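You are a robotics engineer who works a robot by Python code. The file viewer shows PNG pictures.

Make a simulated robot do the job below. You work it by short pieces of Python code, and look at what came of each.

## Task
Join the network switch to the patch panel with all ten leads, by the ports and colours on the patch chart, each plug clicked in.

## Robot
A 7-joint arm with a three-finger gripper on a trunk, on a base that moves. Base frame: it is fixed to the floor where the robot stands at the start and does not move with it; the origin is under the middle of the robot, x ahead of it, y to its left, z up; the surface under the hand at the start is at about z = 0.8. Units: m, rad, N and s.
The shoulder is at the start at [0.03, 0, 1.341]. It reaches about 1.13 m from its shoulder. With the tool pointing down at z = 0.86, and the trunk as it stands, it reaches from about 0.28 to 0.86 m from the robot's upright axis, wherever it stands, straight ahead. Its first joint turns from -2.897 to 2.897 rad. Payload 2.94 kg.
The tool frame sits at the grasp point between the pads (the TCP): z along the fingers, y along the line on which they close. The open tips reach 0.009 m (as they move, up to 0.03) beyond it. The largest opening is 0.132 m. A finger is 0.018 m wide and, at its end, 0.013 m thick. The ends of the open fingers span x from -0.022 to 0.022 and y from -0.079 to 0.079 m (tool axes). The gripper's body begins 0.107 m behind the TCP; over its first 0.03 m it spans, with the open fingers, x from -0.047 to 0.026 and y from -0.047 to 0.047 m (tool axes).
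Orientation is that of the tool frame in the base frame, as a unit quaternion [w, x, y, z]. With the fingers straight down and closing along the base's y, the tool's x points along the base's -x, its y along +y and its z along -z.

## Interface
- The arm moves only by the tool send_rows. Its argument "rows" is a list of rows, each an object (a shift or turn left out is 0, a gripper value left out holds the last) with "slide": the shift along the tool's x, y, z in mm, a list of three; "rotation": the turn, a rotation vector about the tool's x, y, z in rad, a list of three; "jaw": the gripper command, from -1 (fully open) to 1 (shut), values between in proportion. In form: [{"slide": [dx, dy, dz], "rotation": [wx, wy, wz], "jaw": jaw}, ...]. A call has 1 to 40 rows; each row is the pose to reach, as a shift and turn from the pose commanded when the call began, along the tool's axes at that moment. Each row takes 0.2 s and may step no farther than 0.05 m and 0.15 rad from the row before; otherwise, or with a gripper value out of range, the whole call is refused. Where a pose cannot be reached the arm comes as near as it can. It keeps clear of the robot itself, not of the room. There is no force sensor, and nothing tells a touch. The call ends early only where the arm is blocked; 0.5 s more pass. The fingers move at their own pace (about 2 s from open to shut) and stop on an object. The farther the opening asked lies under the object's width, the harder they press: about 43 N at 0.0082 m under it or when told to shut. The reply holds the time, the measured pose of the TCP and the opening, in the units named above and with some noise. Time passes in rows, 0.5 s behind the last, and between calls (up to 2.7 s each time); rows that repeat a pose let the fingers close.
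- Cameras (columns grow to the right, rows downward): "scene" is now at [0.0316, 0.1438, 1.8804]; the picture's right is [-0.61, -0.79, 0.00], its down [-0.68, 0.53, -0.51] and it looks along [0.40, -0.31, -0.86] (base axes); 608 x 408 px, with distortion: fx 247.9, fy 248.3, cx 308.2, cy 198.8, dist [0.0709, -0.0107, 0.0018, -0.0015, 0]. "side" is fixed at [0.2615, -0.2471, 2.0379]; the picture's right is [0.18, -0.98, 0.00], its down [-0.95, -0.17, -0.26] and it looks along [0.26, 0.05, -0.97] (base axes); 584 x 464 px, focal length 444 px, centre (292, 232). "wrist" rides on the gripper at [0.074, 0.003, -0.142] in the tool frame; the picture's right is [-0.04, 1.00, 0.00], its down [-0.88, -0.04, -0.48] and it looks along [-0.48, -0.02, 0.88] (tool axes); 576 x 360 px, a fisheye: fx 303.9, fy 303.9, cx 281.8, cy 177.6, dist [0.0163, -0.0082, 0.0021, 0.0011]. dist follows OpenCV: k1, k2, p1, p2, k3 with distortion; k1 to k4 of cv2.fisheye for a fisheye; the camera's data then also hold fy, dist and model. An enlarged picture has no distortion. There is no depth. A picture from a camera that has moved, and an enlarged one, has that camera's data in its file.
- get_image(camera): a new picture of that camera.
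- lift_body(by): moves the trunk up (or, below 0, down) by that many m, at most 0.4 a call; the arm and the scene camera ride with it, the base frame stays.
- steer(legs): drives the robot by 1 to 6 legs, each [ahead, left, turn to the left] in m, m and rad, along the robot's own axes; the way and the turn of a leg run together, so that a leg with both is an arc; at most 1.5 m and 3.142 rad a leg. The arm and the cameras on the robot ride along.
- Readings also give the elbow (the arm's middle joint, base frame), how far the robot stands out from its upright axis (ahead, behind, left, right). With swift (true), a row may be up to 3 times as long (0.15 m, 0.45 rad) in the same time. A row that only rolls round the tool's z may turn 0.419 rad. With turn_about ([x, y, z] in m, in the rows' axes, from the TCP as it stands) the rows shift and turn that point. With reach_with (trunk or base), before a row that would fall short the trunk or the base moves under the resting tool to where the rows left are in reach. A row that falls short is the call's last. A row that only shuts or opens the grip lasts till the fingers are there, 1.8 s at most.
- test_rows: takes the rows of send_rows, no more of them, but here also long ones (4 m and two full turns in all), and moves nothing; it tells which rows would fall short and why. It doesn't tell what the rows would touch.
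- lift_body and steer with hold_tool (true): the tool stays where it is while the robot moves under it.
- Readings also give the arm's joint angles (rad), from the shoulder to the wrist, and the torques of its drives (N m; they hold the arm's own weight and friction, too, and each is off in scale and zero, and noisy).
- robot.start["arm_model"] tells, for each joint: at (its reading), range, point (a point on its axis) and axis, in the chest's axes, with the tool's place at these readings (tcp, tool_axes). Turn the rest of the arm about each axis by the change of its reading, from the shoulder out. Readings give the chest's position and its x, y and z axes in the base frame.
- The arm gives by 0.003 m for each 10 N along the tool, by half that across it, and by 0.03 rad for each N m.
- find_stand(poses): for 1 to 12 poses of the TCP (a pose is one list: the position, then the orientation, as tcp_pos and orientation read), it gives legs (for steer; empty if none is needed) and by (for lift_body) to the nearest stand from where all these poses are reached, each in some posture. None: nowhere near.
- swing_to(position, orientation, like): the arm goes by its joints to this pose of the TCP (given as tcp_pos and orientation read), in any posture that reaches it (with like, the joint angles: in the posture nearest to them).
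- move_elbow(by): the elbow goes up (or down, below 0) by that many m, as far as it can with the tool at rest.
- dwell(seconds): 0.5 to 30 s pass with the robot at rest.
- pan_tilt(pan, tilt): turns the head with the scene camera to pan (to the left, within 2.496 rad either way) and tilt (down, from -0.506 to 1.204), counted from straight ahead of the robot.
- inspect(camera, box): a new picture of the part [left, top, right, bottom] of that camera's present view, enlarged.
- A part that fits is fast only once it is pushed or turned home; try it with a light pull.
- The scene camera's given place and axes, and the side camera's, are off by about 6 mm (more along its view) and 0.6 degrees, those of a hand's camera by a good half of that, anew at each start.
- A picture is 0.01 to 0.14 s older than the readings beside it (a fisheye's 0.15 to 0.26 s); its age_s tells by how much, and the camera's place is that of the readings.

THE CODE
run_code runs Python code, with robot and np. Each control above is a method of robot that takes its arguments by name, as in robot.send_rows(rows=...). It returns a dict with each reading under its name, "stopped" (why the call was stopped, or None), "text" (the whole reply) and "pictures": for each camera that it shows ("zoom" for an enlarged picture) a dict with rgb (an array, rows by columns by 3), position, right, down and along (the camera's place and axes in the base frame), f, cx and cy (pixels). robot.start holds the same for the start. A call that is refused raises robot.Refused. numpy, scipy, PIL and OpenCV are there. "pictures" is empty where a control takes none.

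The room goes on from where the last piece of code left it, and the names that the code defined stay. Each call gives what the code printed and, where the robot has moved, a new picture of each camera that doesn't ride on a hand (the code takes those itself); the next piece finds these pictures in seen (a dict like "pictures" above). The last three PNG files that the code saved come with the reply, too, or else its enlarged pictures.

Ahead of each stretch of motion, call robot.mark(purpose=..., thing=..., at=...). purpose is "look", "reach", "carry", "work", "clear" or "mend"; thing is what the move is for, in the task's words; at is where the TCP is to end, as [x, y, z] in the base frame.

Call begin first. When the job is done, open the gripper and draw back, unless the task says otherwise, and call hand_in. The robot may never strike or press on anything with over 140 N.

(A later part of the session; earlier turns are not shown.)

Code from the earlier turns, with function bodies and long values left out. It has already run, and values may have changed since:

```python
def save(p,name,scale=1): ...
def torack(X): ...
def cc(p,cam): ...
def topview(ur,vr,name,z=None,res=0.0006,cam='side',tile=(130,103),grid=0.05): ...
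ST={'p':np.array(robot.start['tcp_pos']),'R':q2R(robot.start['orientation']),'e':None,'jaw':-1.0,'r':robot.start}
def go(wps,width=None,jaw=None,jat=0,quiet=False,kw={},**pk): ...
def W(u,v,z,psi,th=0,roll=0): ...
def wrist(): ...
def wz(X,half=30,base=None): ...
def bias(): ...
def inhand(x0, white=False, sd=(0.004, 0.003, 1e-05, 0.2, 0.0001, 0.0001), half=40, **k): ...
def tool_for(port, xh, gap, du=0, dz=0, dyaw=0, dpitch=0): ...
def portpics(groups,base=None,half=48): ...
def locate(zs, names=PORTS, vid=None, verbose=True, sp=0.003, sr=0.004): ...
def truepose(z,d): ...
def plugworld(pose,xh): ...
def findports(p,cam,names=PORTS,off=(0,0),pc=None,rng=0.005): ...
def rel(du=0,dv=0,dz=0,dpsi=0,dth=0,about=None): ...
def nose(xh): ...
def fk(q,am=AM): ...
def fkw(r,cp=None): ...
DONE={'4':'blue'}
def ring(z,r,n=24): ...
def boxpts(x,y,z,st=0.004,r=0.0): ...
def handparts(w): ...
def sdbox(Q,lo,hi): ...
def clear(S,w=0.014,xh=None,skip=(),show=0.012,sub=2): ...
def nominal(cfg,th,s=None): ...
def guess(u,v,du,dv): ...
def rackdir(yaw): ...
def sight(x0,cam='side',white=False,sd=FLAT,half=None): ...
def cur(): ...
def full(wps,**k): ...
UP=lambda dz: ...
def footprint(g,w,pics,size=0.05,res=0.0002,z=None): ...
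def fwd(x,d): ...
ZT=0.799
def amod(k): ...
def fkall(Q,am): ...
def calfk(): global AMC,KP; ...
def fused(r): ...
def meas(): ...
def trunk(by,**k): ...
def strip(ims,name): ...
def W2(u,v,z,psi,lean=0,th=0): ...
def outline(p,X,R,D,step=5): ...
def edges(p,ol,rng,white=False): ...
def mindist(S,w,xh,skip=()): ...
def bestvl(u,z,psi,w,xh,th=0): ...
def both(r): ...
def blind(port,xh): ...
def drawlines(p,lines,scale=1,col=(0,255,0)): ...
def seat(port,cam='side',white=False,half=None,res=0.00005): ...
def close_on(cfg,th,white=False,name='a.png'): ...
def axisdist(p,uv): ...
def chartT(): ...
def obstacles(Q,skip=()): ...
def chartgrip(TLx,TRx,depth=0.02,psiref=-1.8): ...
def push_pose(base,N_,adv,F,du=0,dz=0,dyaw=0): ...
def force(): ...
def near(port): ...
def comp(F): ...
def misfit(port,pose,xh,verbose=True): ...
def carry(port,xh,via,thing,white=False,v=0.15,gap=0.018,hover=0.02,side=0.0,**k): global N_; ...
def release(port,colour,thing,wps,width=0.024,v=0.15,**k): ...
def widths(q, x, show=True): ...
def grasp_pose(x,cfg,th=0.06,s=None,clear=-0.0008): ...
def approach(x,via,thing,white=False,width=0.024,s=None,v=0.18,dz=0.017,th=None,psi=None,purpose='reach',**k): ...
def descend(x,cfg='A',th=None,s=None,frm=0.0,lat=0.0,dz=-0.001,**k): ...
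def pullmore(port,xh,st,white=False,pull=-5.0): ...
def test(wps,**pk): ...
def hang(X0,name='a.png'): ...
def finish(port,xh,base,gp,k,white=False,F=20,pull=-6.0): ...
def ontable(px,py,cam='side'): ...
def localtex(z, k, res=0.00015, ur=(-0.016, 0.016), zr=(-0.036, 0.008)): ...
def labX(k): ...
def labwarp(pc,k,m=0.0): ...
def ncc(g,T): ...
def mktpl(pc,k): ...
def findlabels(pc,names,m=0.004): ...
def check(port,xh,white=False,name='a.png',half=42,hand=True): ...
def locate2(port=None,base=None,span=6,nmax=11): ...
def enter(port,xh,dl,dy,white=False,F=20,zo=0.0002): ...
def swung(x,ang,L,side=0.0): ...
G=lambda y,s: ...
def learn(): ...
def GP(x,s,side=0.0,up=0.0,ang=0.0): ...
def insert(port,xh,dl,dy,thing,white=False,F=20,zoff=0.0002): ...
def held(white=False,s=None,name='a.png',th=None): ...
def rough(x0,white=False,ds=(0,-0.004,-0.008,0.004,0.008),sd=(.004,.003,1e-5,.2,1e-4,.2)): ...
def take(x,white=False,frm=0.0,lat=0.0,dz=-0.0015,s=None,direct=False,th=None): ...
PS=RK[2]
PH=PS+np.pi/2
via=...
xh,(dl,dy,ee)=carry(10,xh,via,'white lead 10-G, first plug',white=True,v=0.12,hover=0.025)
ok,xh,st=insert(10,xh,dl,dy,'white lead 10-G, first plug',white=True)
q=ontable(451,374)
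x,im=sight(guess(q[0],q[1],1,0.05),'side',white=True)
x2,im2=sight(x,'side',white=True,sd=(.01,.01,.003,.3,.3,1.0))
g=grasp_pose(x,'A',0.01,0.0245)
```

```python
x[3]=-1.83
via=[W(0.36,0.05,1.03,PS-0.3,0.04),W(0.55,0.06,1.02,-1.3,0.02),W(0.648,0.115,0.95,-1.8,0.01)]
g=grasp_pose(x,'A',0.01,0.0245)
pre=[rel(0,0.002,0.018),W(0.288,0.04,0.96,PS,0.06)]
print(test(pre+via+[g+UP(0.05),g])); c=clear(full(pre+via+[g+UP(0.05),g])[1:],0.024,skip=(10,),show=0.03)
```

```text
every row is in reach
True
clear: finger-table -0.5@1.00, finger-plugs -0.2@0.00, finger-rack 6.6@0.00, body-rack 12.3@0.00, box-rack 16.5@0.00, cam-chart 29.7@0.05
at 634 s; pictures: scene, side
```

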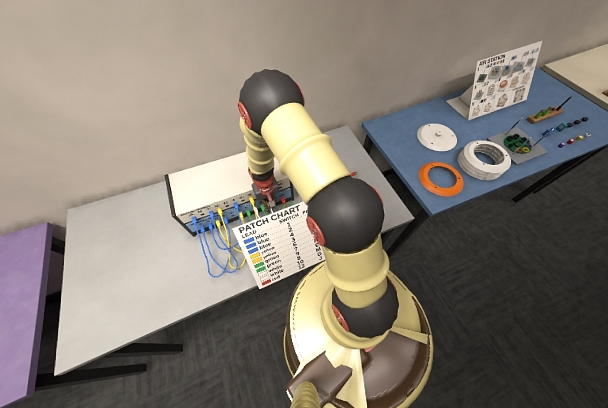

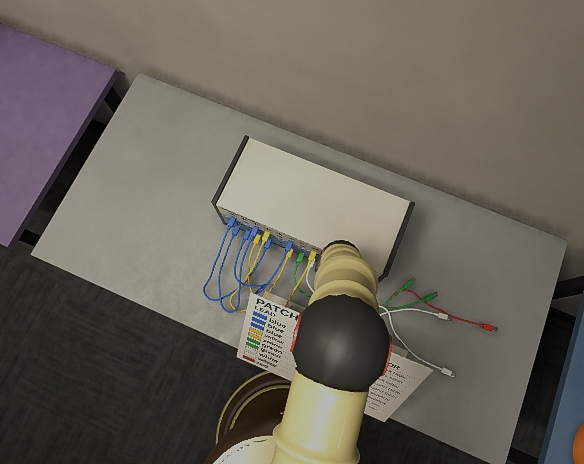

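```python
release(10,'white','white lead 10-G',[W(0.29,0.042,0.965,PS,0.06)],width=0.026)
x=approach(x,via,'white lead 10-G, free plug',white=True,width=0.026,s=0.0245,th=0.01,dz=0.017)
```

```text
clear: finger-plugs 1.8@0.00, finger-rack 6.5@0.00, body-rack 11.6@0.00
t 635.3 stop None rack [0.2887 0.0275 0.8827] e [-0.2063  0.0469 -0.0038] w 0.0196 | meas-cmd(u,v,z) mm [ 0.3 -1.4  0.1] rot [-0.0013  0.0046 -0.0031] j [0.084, 0.494, 0.688, 1.613, -0.03, 0.295, 0.159] trunk [-0.349, 0.191]
t 636.9 stop None rack [0.2909 0.0397 0.9654] e [-0.2351  0.0607  0.0025] w 0.0254 | meas-cmd(u,v,z) mm [ 0.9 -2.3  0.4] rot [ 0.0023 -0.0012  0.0004] j [0.086, 0.314, 0.651, 1.731, -0.016, 0.38, 0.171] trunk [-0.349, 0.191]
clear: 
t 641.1 stop None rack [0.6536 0.1331 0.8456] e [-1.8217  0.007   0.0031] w 0.0254 | meas-cmd(u,v,z) mm [ 1.3 -0.8  0.2] rot [ 0.0021 -0.0038  0.0083] j [0.841, 0.555, 0.71, 1.602, -0.009, 0.264, 0.998] trunk [-0.349, 0.191]
wrist plug [0.6775 0.132  0.8047] dir [0.9998 0.019 ] ang [-1.8253 -0.      0.    ] rms 0.33
at 641 s; pictures: scene, side, a.png
```

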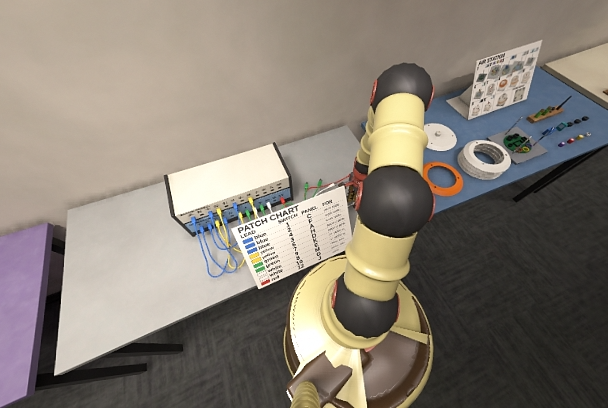

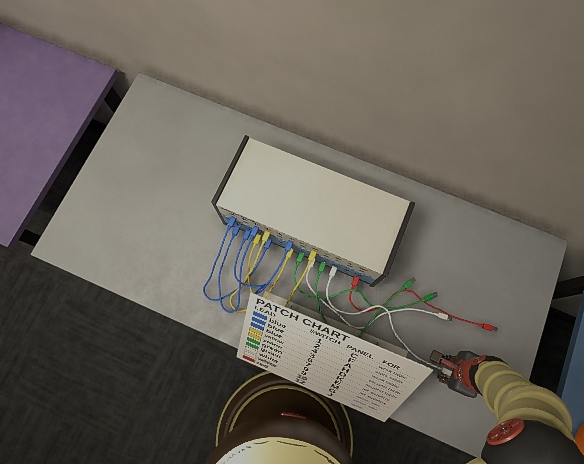

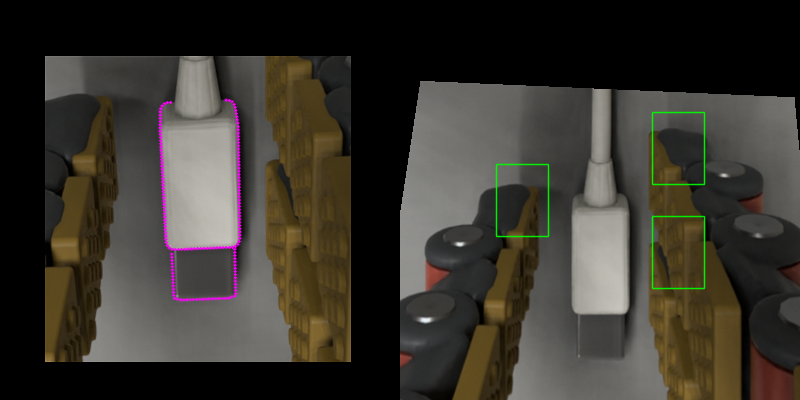

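```python
xh=take(x,white=True,s=0.0245,th=0.01)
_=topview((0.0,0.72),(-0.1,0.32),'b.png',res=0.0006)
```

```text
t 643.8 stop None rack [0.654  0.1297 0.8291] e [-1.8316  0.0135  0.0019] w 0.0141 | meas-cmd(u,v,z) mm [ 2.5 -2.6  2.1] rot [-0.0028 -0.0029 -0.0022] j [0.836, 0.593, 0.716, 1.573, -0.035, 0.246, 1.038] trunk [-0.349, 0.191]
in hand [-0.0248 -0.0004  0.0252 -0.0143 -0.0118  0.    ] rms 0.33 z by readings 0.0256 z-free 0.0244 w 0.0141 tq [0.28, -16.87, -20.9, -3.76]
at 644 s; pictures: scene, side, a.png, b.png
```

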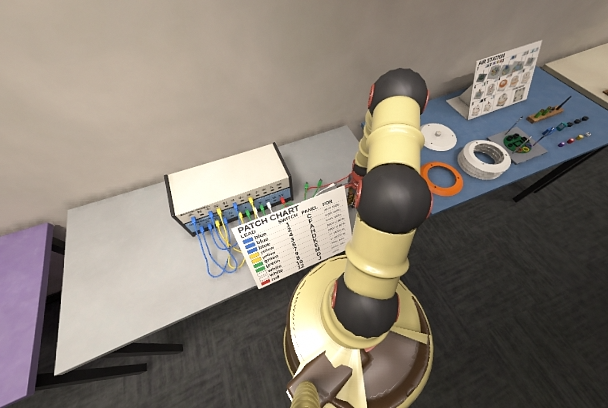

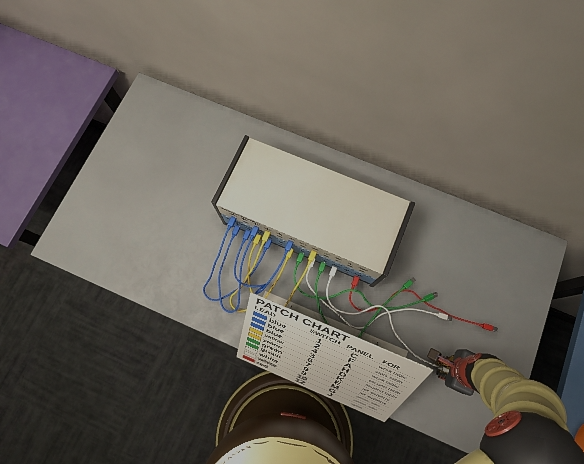

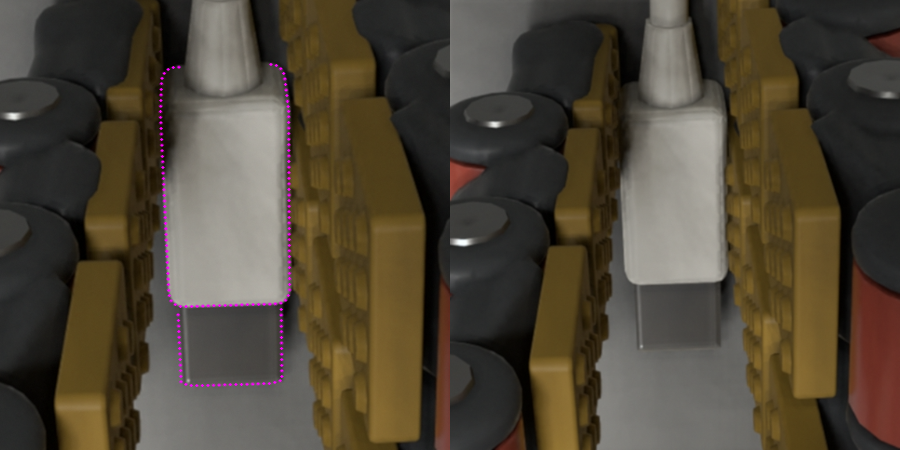

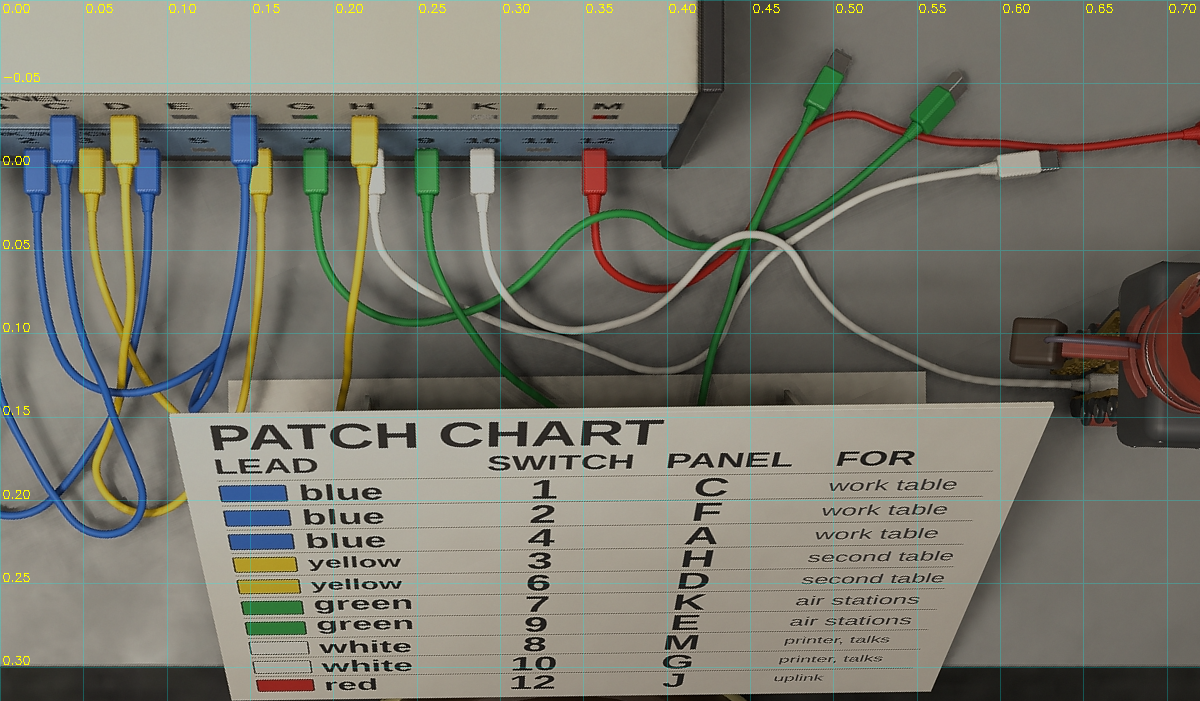

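```python
via=[W(0.645,0.122,0.89,-1.8,0.01),W(0.57,0.075,1.0,-1.5,0.01),W(0.42,0.06,1.075,-0.9,0.01),W(0.27,0.058,1.06,-0.4,0.01),W(0.195,0.054,1.015,PS,0.01)]
print(test(via))
xh,(dl,dy,ee)=carry('G',xh,via,'white lead 10-G, free plug',white=True,v=0.13,hover=0.018)
```

```text
every row is in reach
True
clear: finger-plugs 4.8@0.97, plug-rack 6.0@1.00
t 650.0 stop None rack [0.19   0.0431 0.9638] e [-0.2203  0.0091 -0.0013] w 0.0141 | meas-cmd(u,v,z) mm [-0.8 -1.3 -0.4] rot [-0.0005  0.0028  0.001 ] j [-0.099, 0.382, 0.616, 1.648, -0.005, 0.483, 0.332] trunk [-0.349, 0.191]
marks J j' K k' 9' d' 10' L l' 4' c' rms 0.4 d [-0.7  0.5 -0.8 -1.4 -2.1  0.6] | hand [-0.0249 -0.0005  0.0252 -0.0267] F -0.0 w 0.0141
nose vs G (u,v,z) mm [-1.52  6.22 -2.  ] seat 7.42 yaw -0.010 pitch -0.004 roll 0.000
at 650 s; pictures: scene, side, w.png, a.png
```

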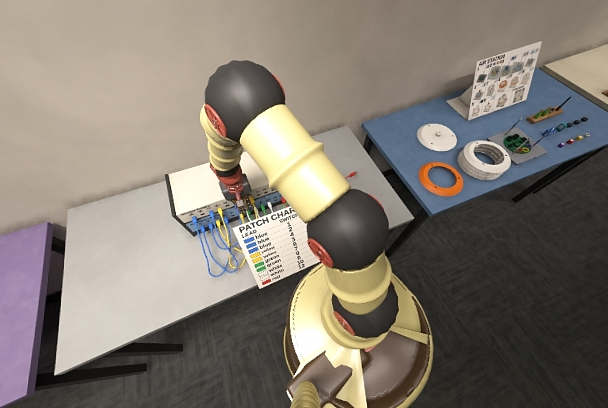

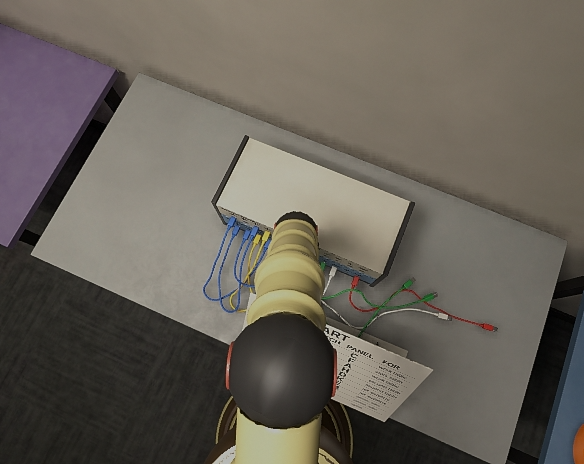

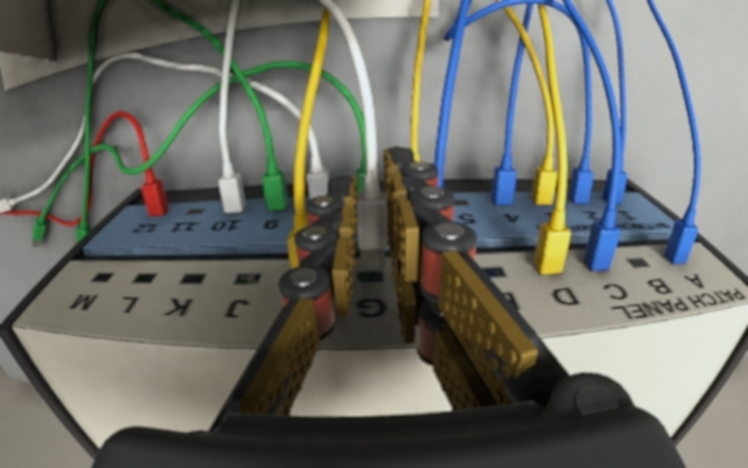

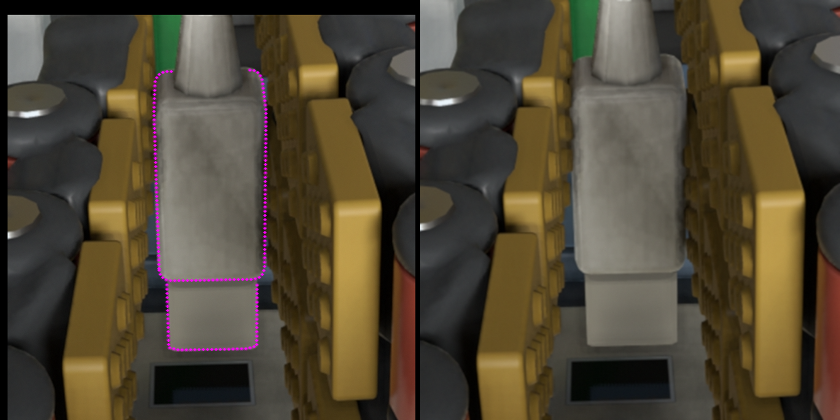

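```python
ok,xh,st=insert('G',xh,dl,dy,'white lead 10-G, free plug',white=True)
print(ok)
```

```text
marks g' E J j' 5' K k' 9' d' 10' L l' 4' c' rms 0.4 d [ 0.1  0.1 -0.3 -2.7 -1.4 -0.5] | hand [-0.0249 -0.0005  0.0252 -0.0268] F -0.6 w 0.0141
nose vs G (u,v,z) mm [-0.5   2.44  0.15] seat 2.35 yaw -0.003 pitch -0.004 roll -0.001
marks g' E J j' 5 5' K k' 9' d' 10' L l' 4' c' rms 0.4 d [ 0.3 -0.5 -0.5 -3.4  1.4 -1. ] | hand [-0.0248 -0.0006  0.0252 -0.0304] F 2.3 w 0.0141
nose vs G (u,v,z) mm [ 0.05 -4.04  1.01] seat -4.64 yaw -0.006 pitch 0.003 roll 0.001
marks E e' J j' 5 5' K k' 9' d' 10' L l' 4' c' rms 0.4 d [ 0.4 -1.1 -1.9  3.7  0.5 -2.3] | hand [-0.0248 -0.0007  0.0252 -0.0417] F 19.1 w 0.0141
nose vs G (u,v,z) mm [  0.5  -11.71   0.78] seat -12.18 yaw -0.012 pitch 0.008 roll -0.002
marks E e' J j' 5 5' K k' 9' d' 10' L l' 4' c' rms 0.5 d [-0.2  0.9 -0.5 -3.8 -2.5  1.1] | hand [-0.0248 -0.0008  0.0252 -0.044 ] F -6.2 w 0.0141
nose vs G (u,v,z) mm [  0.56 -11.63   0.47] seat -11.91 yaw -0.017 pitch -0.006 roll 0.001
HELD pull -6.4
True
at 655 s; pictures: scene, side, a.png, b.png
```

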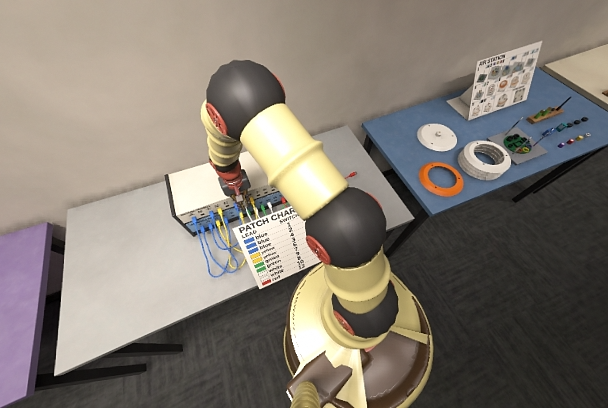

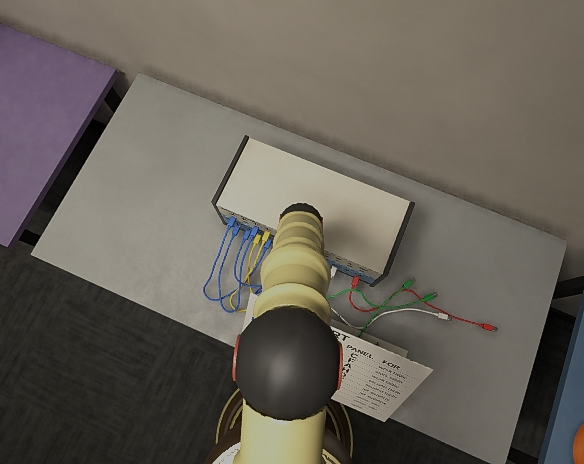

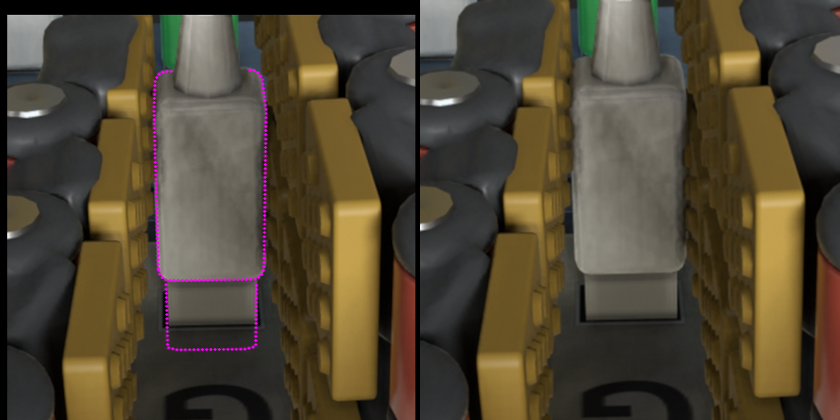

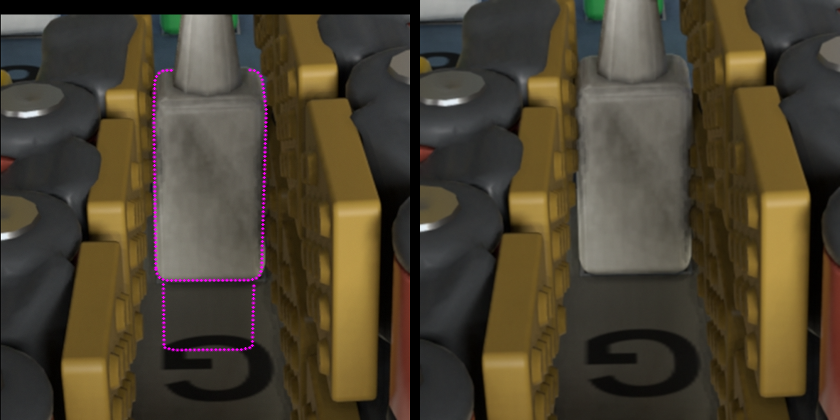

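```python
pics=topview((0.40,0.78),(-0.12,0.16),'a.png',res=0.0004)
xg2,im=sight(guess(0.5,-0.057,0.46,-0.89),'side')
xg1,im2=sight(guess(0.57,-0.045,0.7,-0.7),'side')
_,im3=sight(xg2,'side',sd=(.01,.01,.003,.3,.3,.5)); _,im4=sight(xg1,'side',sd=(.01,.01,.003,.3,.3,.5))
g=grasp_pose(xg2,'A',0.01,0.0245); print(g,torack(g[:3]))
strip([im,im2,footprint(g,0.024,pics,res=0.00025)],'b.png')
```

```text
side plug [ 0.4995 -0.0574  0.8047] dir [ 0.4902 -0.8716] ang [-0.7479  0.     -0.    ] rms 0.16
side plug [ 0.5675 -0.0446  0.8047] dir [ 0.6179 -0.7863] ang [-0.9016  0.      0.    ] rms 0.79
side plug [ 0.4996 -0.0576  0.8048] dir [ 0.4883 -0.8727] ang [-0.7457  0.0721 -0.0195] rms 0.10
side plug [ 0.5681 -0.044   0.8055] dir [ 0.6858 -0.7278] ang [-0.9912  0.0664  0.7932] rms 0.26
[ 0.4809 -0.5179  0.8287 -0.7479  0.01    0.    ] [ 0.4874 -0.0358  0.8287]
at 655 s; pictures: a.png, b.png
```

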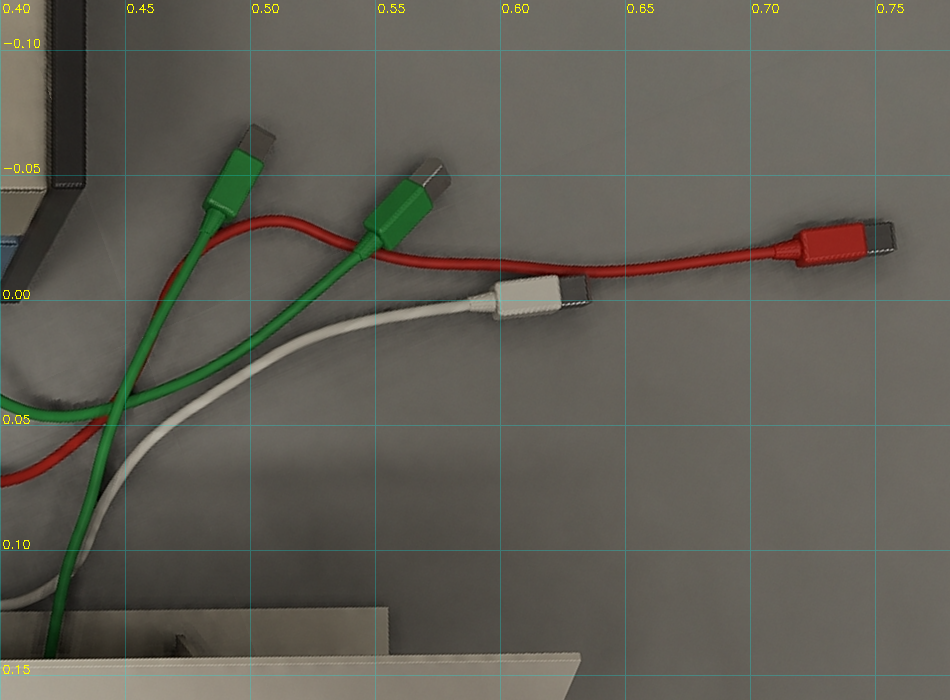

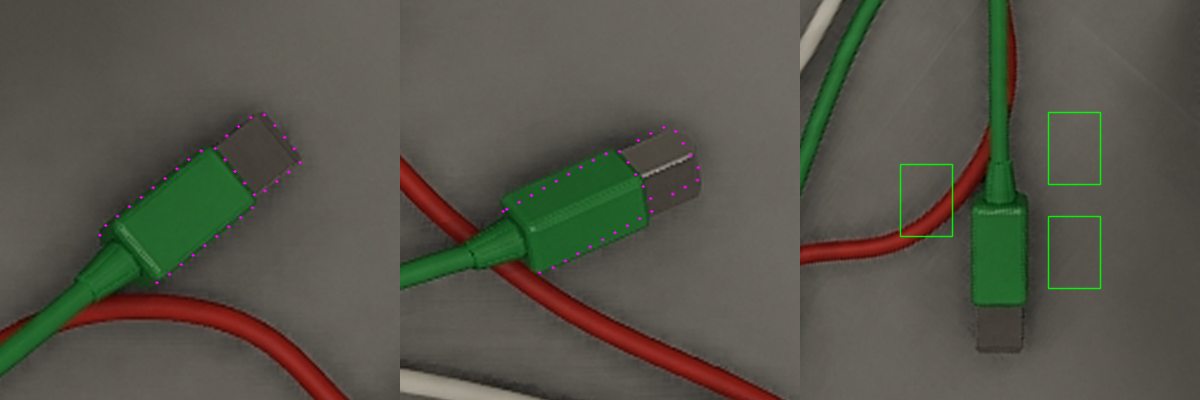

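```python
via=[W(0.30,0.05,1.045,PS-0.1,0.01),W(0.47,0.02,1.03,-0.6,0.01),W(0.495,-0.04,0.95,-0.745,0.01)]
pre=[rel(0,0.002,0.018),W(0.195,0.042,1.02,PS,0.01)]
print(test(pre+via+[g+UP(0.05),g])); c=clear(full(pre+via+[g+UP(0.05),g])[1:],0.020,skip=('G',),show=0.03)
release('G','white','white lead 10-G',[W(0.195,0.042,1.02,PS,0.01)],width=0.024)
x=approach(xg2,via,'green lead 9-E, free plug',width=0.024,s=0.0245-0.018,th=0.01,dz=0.017)
```

```text
every row is in reach
True
clear: finger-table -0.5@1.00, finger-plugs 1.1@0.00, finger-rack 7.8@0.44, body-rack 26.5@0.88
clear: finger-plugs 2.0@0.00, finger-rack 8.8@0.00
t 655.9 stop None rack [0.1913 0.0293 0.9664] e [-0.2098  0.0079 -0.0015] w 0.0194 | meas-cmd(u,v,z) mm [-1.9 -0.8 -0.3] rot [-0.0022 -0.0041 -0.001 ] j [-0.089, 0.401, 0.602, 1.618, -0.005, 0.508, 0.311] trunk [-0.349, 0.191]
t 657.7 stop None rack [0.1945 0.0412 1.0191] e [-0.2328  0.0099 -0.0017] w 0.0237 | meas-cmd(u,v,z) mm [-0.5 -0.8 -0.9] rot [-0.0016  0.0005  0.0027] j [-0.093, 0.297, 0.576, 1.679, -0.007, 0.576, 0.34] trunk [-0.349, 0.191]
clear: finger-rack 7.1@0.43
t 662.1 stop None rack [ 0.4972 -0.053   0.8476] e [-0.7443  0.0066  0.0014] w 0.0237 | meas-cmd(u,v,z) mm [ 0.4 -2.2  1. ] rot [0.0033 0.0016 0.0036] j [0.452, 0.731, 0.593, 1.332, 0.0, 0.473, 0.302] trunk [-0.349, 0.191]
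wrist plug [ 0.4987 -0.0575  0.8047] dir [ 0.495  -0.8689] ang [-0.7534 -0.     -0.    ] rms 0.28
at 662 s; pictures: scene, side, a.png
```

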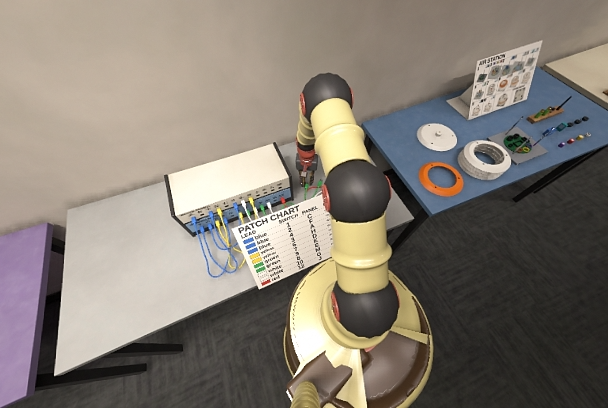

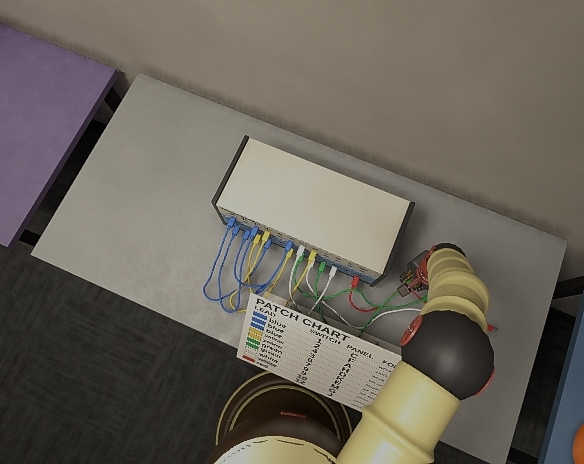

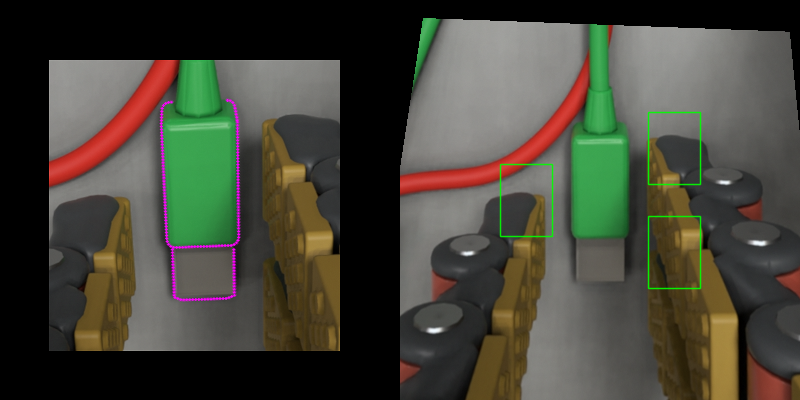

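```python
def slidein(x,frm,s=0.0245,th=0.01,lat=0.0,white=False,dz=-0.0015,width=0.024):
    g=grasp_pose(x,'A',th,s); g[3]+=2*np.pi*np.round((cur()[3]-g[3])/(2*np.pi)); b=bias(); b[3:]*=0.5; g=g-b+UP(dz)
    off=fwd(x,frm)+np.r_[-np.sin(x[3])*lat,np.cos(x[3])*lat,0,0,0,0]
    r=go([g+off+UP(0.009),g+off+UP(0.002),g+UP(0.0015)],v=0.04,rad=0.003)
    x2,im=sight(x,'wrist',white=white); x3,im3=sight(x2,'wrist',white=white,sd=(.01,.01,.003,.3,.3,.5))
    g2=grasp_pose(x2,'A',th,s)
    strip([im,im3,footprint(g2,width,[cc(wz([x2[:3]],75),'wrist')],res=0.00025)],'a.png'); print('off',torack(g2[:3])-torack(meas()[0]),g2[3]-cur()[3]); return x2
robot.mark(purpose='reach',thing='green lead 9-E, free plug',at=[float(v) for v in grasp_pose(x,'A',0.01,0.0245)[:3]])
x=slidein(x,0.022)
```

```text
t 663.9 stop None rack [ 0.4869 -0.0375  0.831 ] e [-0.7537  0.0171 -0.0003] w 0.0237 | meas-cmd(u,v,z) mm [ 0.9 -3.7  3.3] rot [-0.0034 -0.0041  0.0015] j [0.438, 0.726, 0.625, 1.358, -0.012, 0.412, 0.335] trunk [-0.349, 0.191]
wrist plug [ 0.499  -0.0572  0.8047] dir [ 0.4956 -0.8686] ang [-0.754 -0.    -0.   ] rms 0.29
wrist plug [ 0.4986 -0.0565  0.805 ] dir [ 0.4961 -0.8683] ang [-0.7546 -0.1253 -0.0018] rms 0.18
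off [-0.0001  0.0018 -0.0023] 0.0011492160022488207
at 664 s; pictures: scene, side, a.png
```

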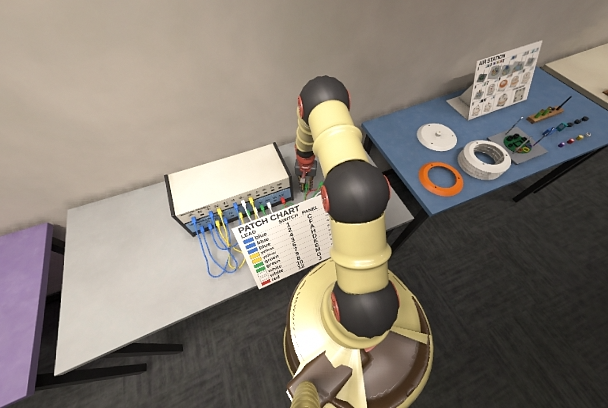

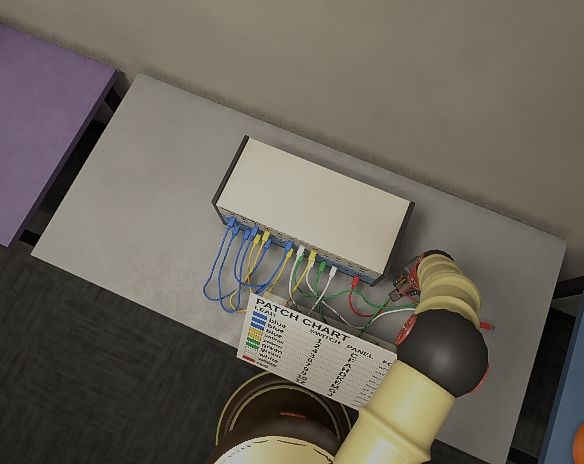

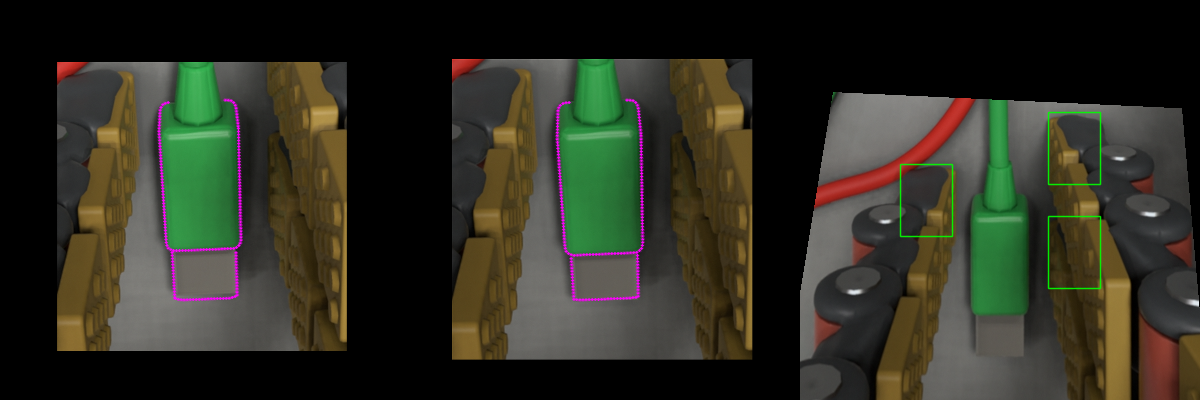

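```python
xh=take(x,s=0.0245,th=0.01,direct=True,dz=-0.0005)
```

```text
t 665.7 stop None rack [ 0.4868 -0.0348  0.8276] e [-0.7536  0.0095  0.0032] w 0.0144 | meas-cmd(u,v,z) mm [ 0.9 -2.8  2.7] rot [ 0.0009 -0.0039  0.0012] j [0.442, 0.745, 0.599, 1.375, 0.002, 0.408, 0.318] trunk [-0.349, 0.191]
in hand [-0.0239 -0.0004  0.0246 -0.0134 -0.0097  0.    ] rms 0.21 z by readings 0.0240 z-free 0.0240 w 0.0144 tq [-2.15, -19.6, -22.81, -5.09]
at 666 s; pictures: scene, side, a.png
```

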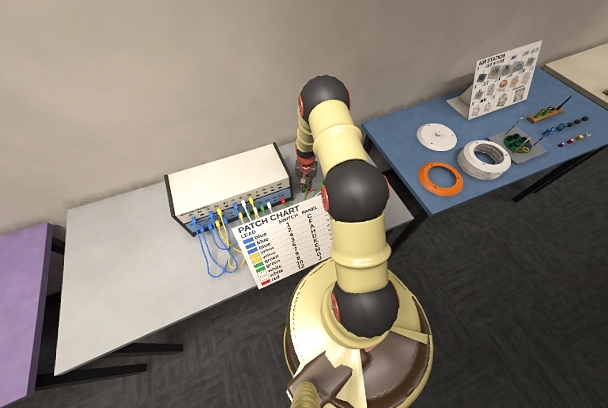

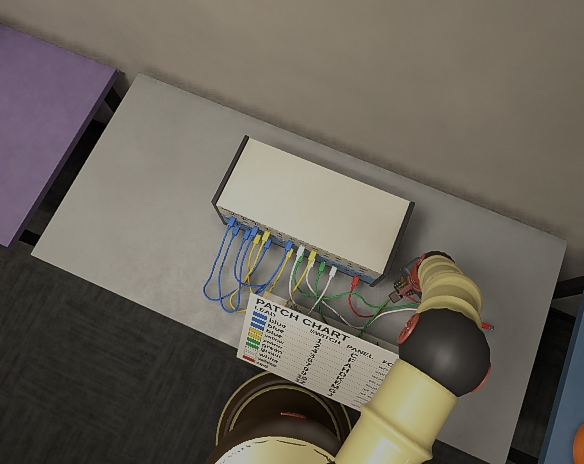

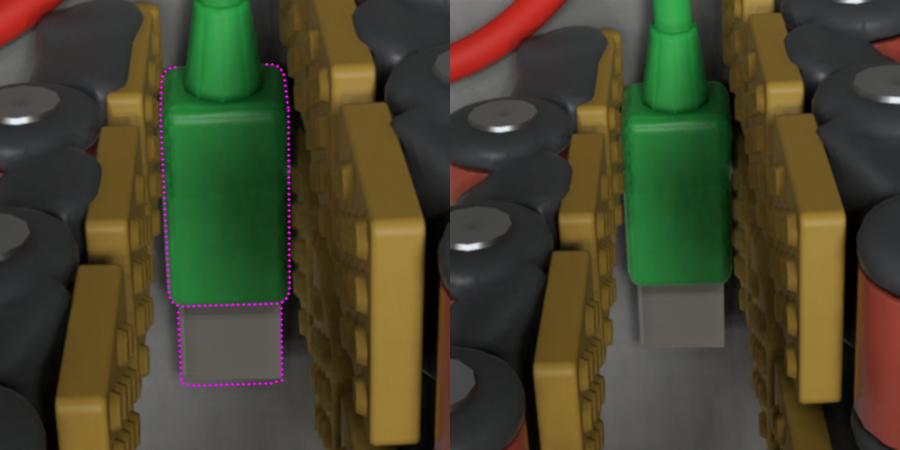

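```python
via=[W(0.484,-0.025,0.90,-0.72,0.01),W(0.468,0.03,1.0,-0.55,0.01),W(0.38,0.058,1.04,-0.4,0.01),W(0.2,0.056,1.04,-0.28,0.01),W(0.131,0.054,1.015,PS,0.01)]
print(test(via))
xh,(dl,dy,ee)=carry('E',xh,via,'green lead 9-E, free plug',v=0.13,hover=0.018)
```

```text
every row is in reach
True
clear: finger-plugs 4.8@0.94, plug-rack 6.0@1.00
t 672.1 stop None rack [0.1268 0.0422 0.963 ] e [-0.2262  0.009   0.001 ] w 0.0144 | meas-cmd(u,v,z) mm [-0.6 -1.3 -0. ] rot [ 0.0013  0.0005 -0.004 ] j [-0.206, 0.433, 0.588, 1.587, -0.002, 0.52, 0.442] trunk [-0.349, 0.191]
marks e' g' B b' 7' h' J j' a' rms 0.3 d [ 0.4  0.4 -0.5 -0.7 -1.6 -0.5] | hand [-0.0239 -0.0005  0.0246 -0.027 ] F -0.2 w 0.0144
nose vs E (u,v,z) mm [-1.37  6.06 -2.33] seat 7.46 yaw -0.017 pitch -0.001 roll 0.003
at 672 s; pictures: scene, side, w.png, a.png
```

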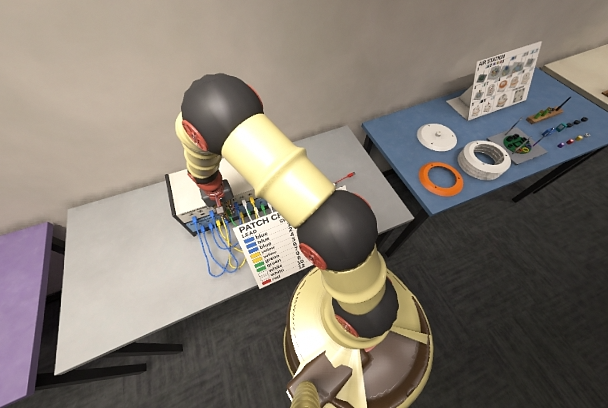

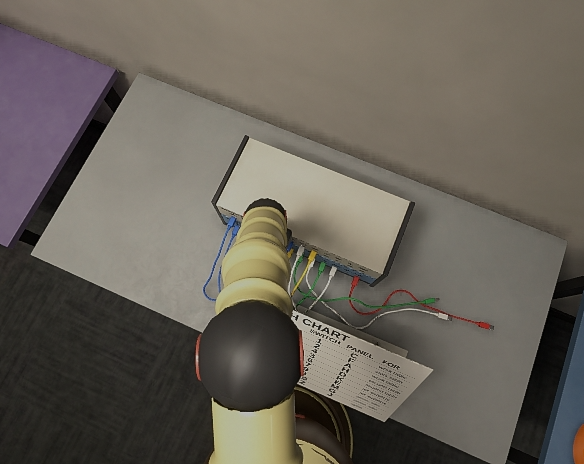

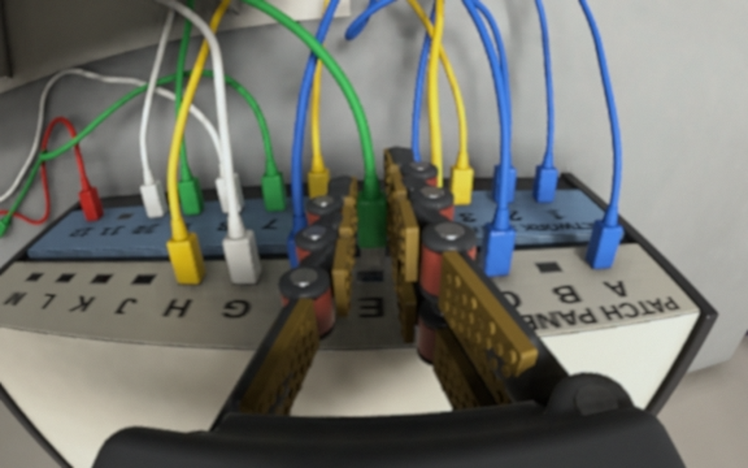

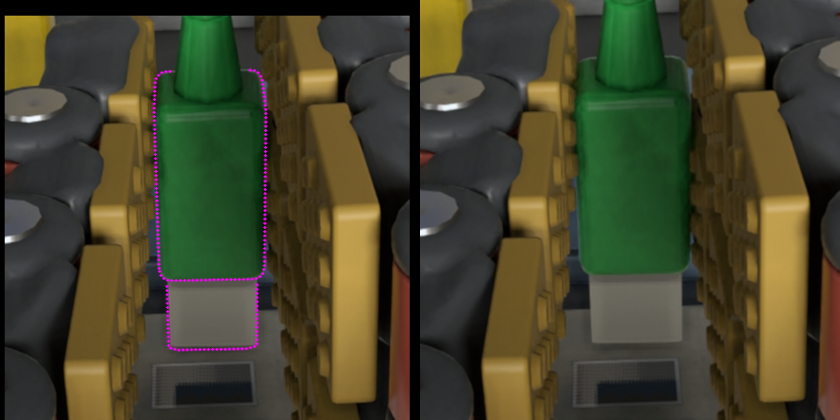

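```python
ok,xh,st=insert('E',xh,dl,dy,'green lead 9-E, free plug')
print(ok)
```

```text
marks e' g' B b' 3' h' J j' a' rms 0.3 d [ 0.9  0.1 -0.3  0.2 -1.4  0.4] | hand [-0.0239 -0.0005  0.0246 -0.0259] F -0.4 w 0.0144
nose vs E (u,v,z) mm [-0.69  3.19 -0.39] seat 3.43 yaw 0.003 pitch -0.003 roll -0.000
marks e' g' B b' 3' h' J j' a' rms 0.3 d [ 0.9 -1.6 -2.4 -3.4 -0.2  0.6] | hand [-0.024  -0.0006  0.0246 -0.0307] F 3.5 w 0.0144
nose vs E (u,v,z) mm [ 0.41 -2.75  1.47] seat -3.64 yaw 0.002 pitch -0.003 roll 0.002
marks c' g' B b' h' J j' a' rms 0.3 d [ 0.4 -0.7 -0.6  2.6  0.1  0.1] | hand [-0.0239 -0.0007  0.0246 -0.0349] F 19.5 w 0.0144
nose vs E (u,v,z) mm [  0.52 -11.92   0.72] seat -12.35 yaw -0.008 pitch 0.003 roll -0.004
marks e' c' g' B b' 3' h' J j' a' rms 0.2 d [ 0.4  0.4 -0.9 -1.6  1.5  0.6] | hand [-0.0239 -0.0006  0.0246 -0.0332] F -6.0 w 0.0144
nose vs E (u,v,z) mm [  0.43 -11.98   0.31] seat -12.16 yaw -0.002 pitch -0.006 roll 0.002
HELD pull -6.8
True
at 677 s; pictures: scene, side, a.png, b.png
```

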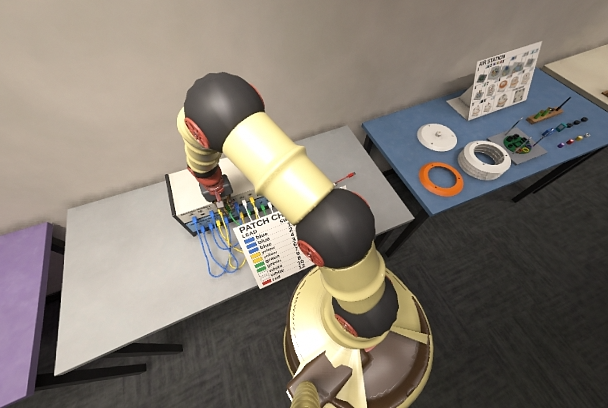

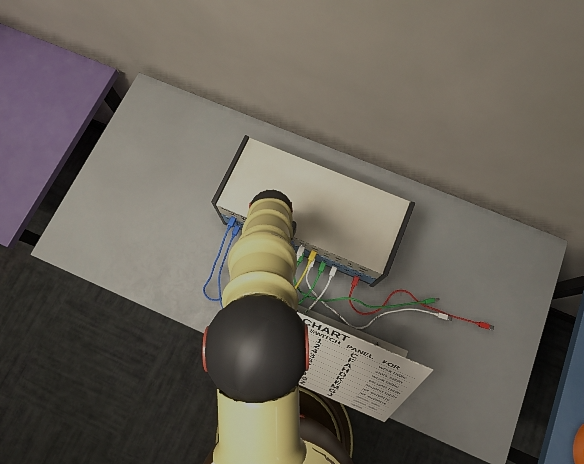

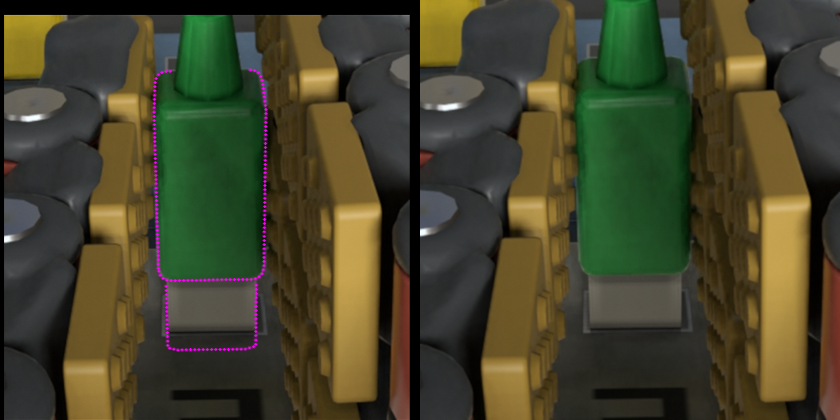

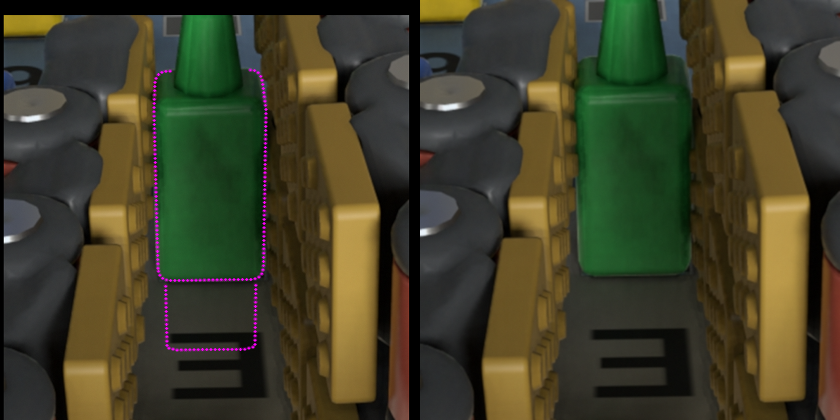

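```python
print(cur(),ST['r']['grip_width'],DONE)
pics=topview((0.25,0.78),(-0.12,0.16),'a.png',res=0.0004)
q=ontable(435,300); print(q)
xg1,im=sight(guess(q[0],q[1],0.8,-0.6),'side')
xr,im2=sight(xg1,'side',sd=(.01,.01,.003,.3,.3,1.0))
strip([im,im2],'b.png')
```

```text
[ 0.5015 -0.1551  0.9662 -0.2076  0.0009 -0.0001] 0.0144 {'4': 'blue', '12': 'red', '8': 'white', '7': 'green', '9': 'green', 'H': 'yellow', '3': 'yellow', '6': 'yellow', 'D': 'yellow', '2': 'blue', 'F': 'blue', '1': 'blue', 'C': 'blue', 'A': 'blue', 10: 'white', 'G': 'white'}
[ 0.5772 -0.0352  0.8047]
side plug [ 0.5752 -0.0349  0.8047] dir [ 0.7923 -0.6102] ang [-1.1501  0.      0.    ] rms 0.85
side plug [ 0.5764 -0.035   0.8048] dir [ 0.8314 -0.5557] ang [-1.2171  0.2749 -0.0105] rms 0.35
at 677 s; pictures: a.png, b.png
```

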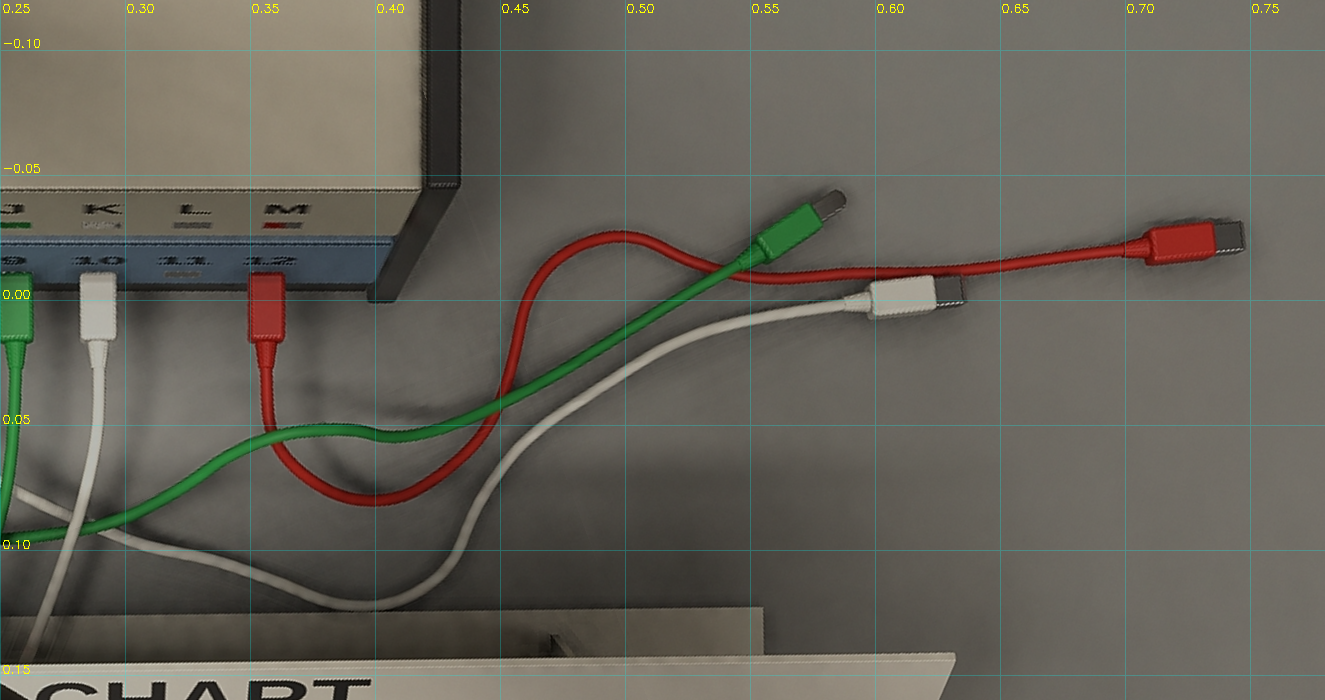

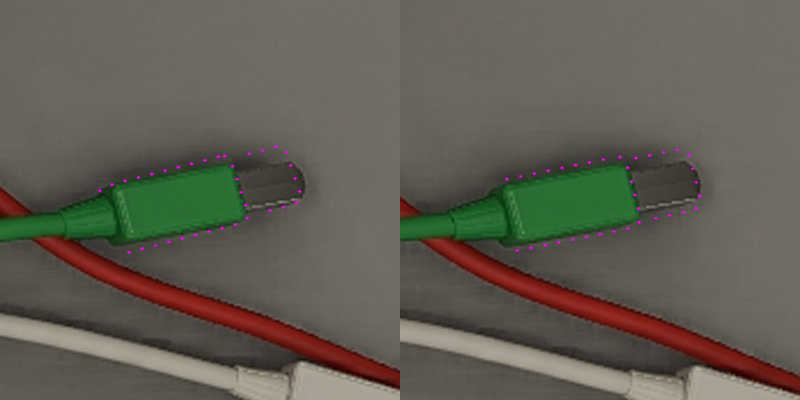

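```python
xe=xr.copy(); xe[2]=ZT+0.0068; xe[4]=0; xe[5]=np.pi/2
xe,im=sight(xe,'side'); xe2,im2=sight(xe,'side',sd=(.01,.01,.003,.3,.1,.5))
g=grasp_pose(xe,'A',0.01,0.0225); print(g,torack(g[:3]))
strip([im,im2,footprint(g,0.022,pics,res=0.00025)],'b.png')
save(wrist(),'w.png',1.5)
```

```text
side plug [ 0.5753 -0.0338  0.8058] dir [ 0.8347 -0.5507] ang [-1.2232  0.      1.5708] rms 0.33
side plug [ 0.5758 -0.0342  0.806 ] dir [ 0.8382 -0.5453] ang [-1.2296  0.1283  1.5789] rms 0.34
[ 0.4507 -0.5815  0.8298 -1.2232  0.01    0.    ] [ 0.5563 -0.0213  0.8298]
at 677 s; pictures: b.png, w.png
```

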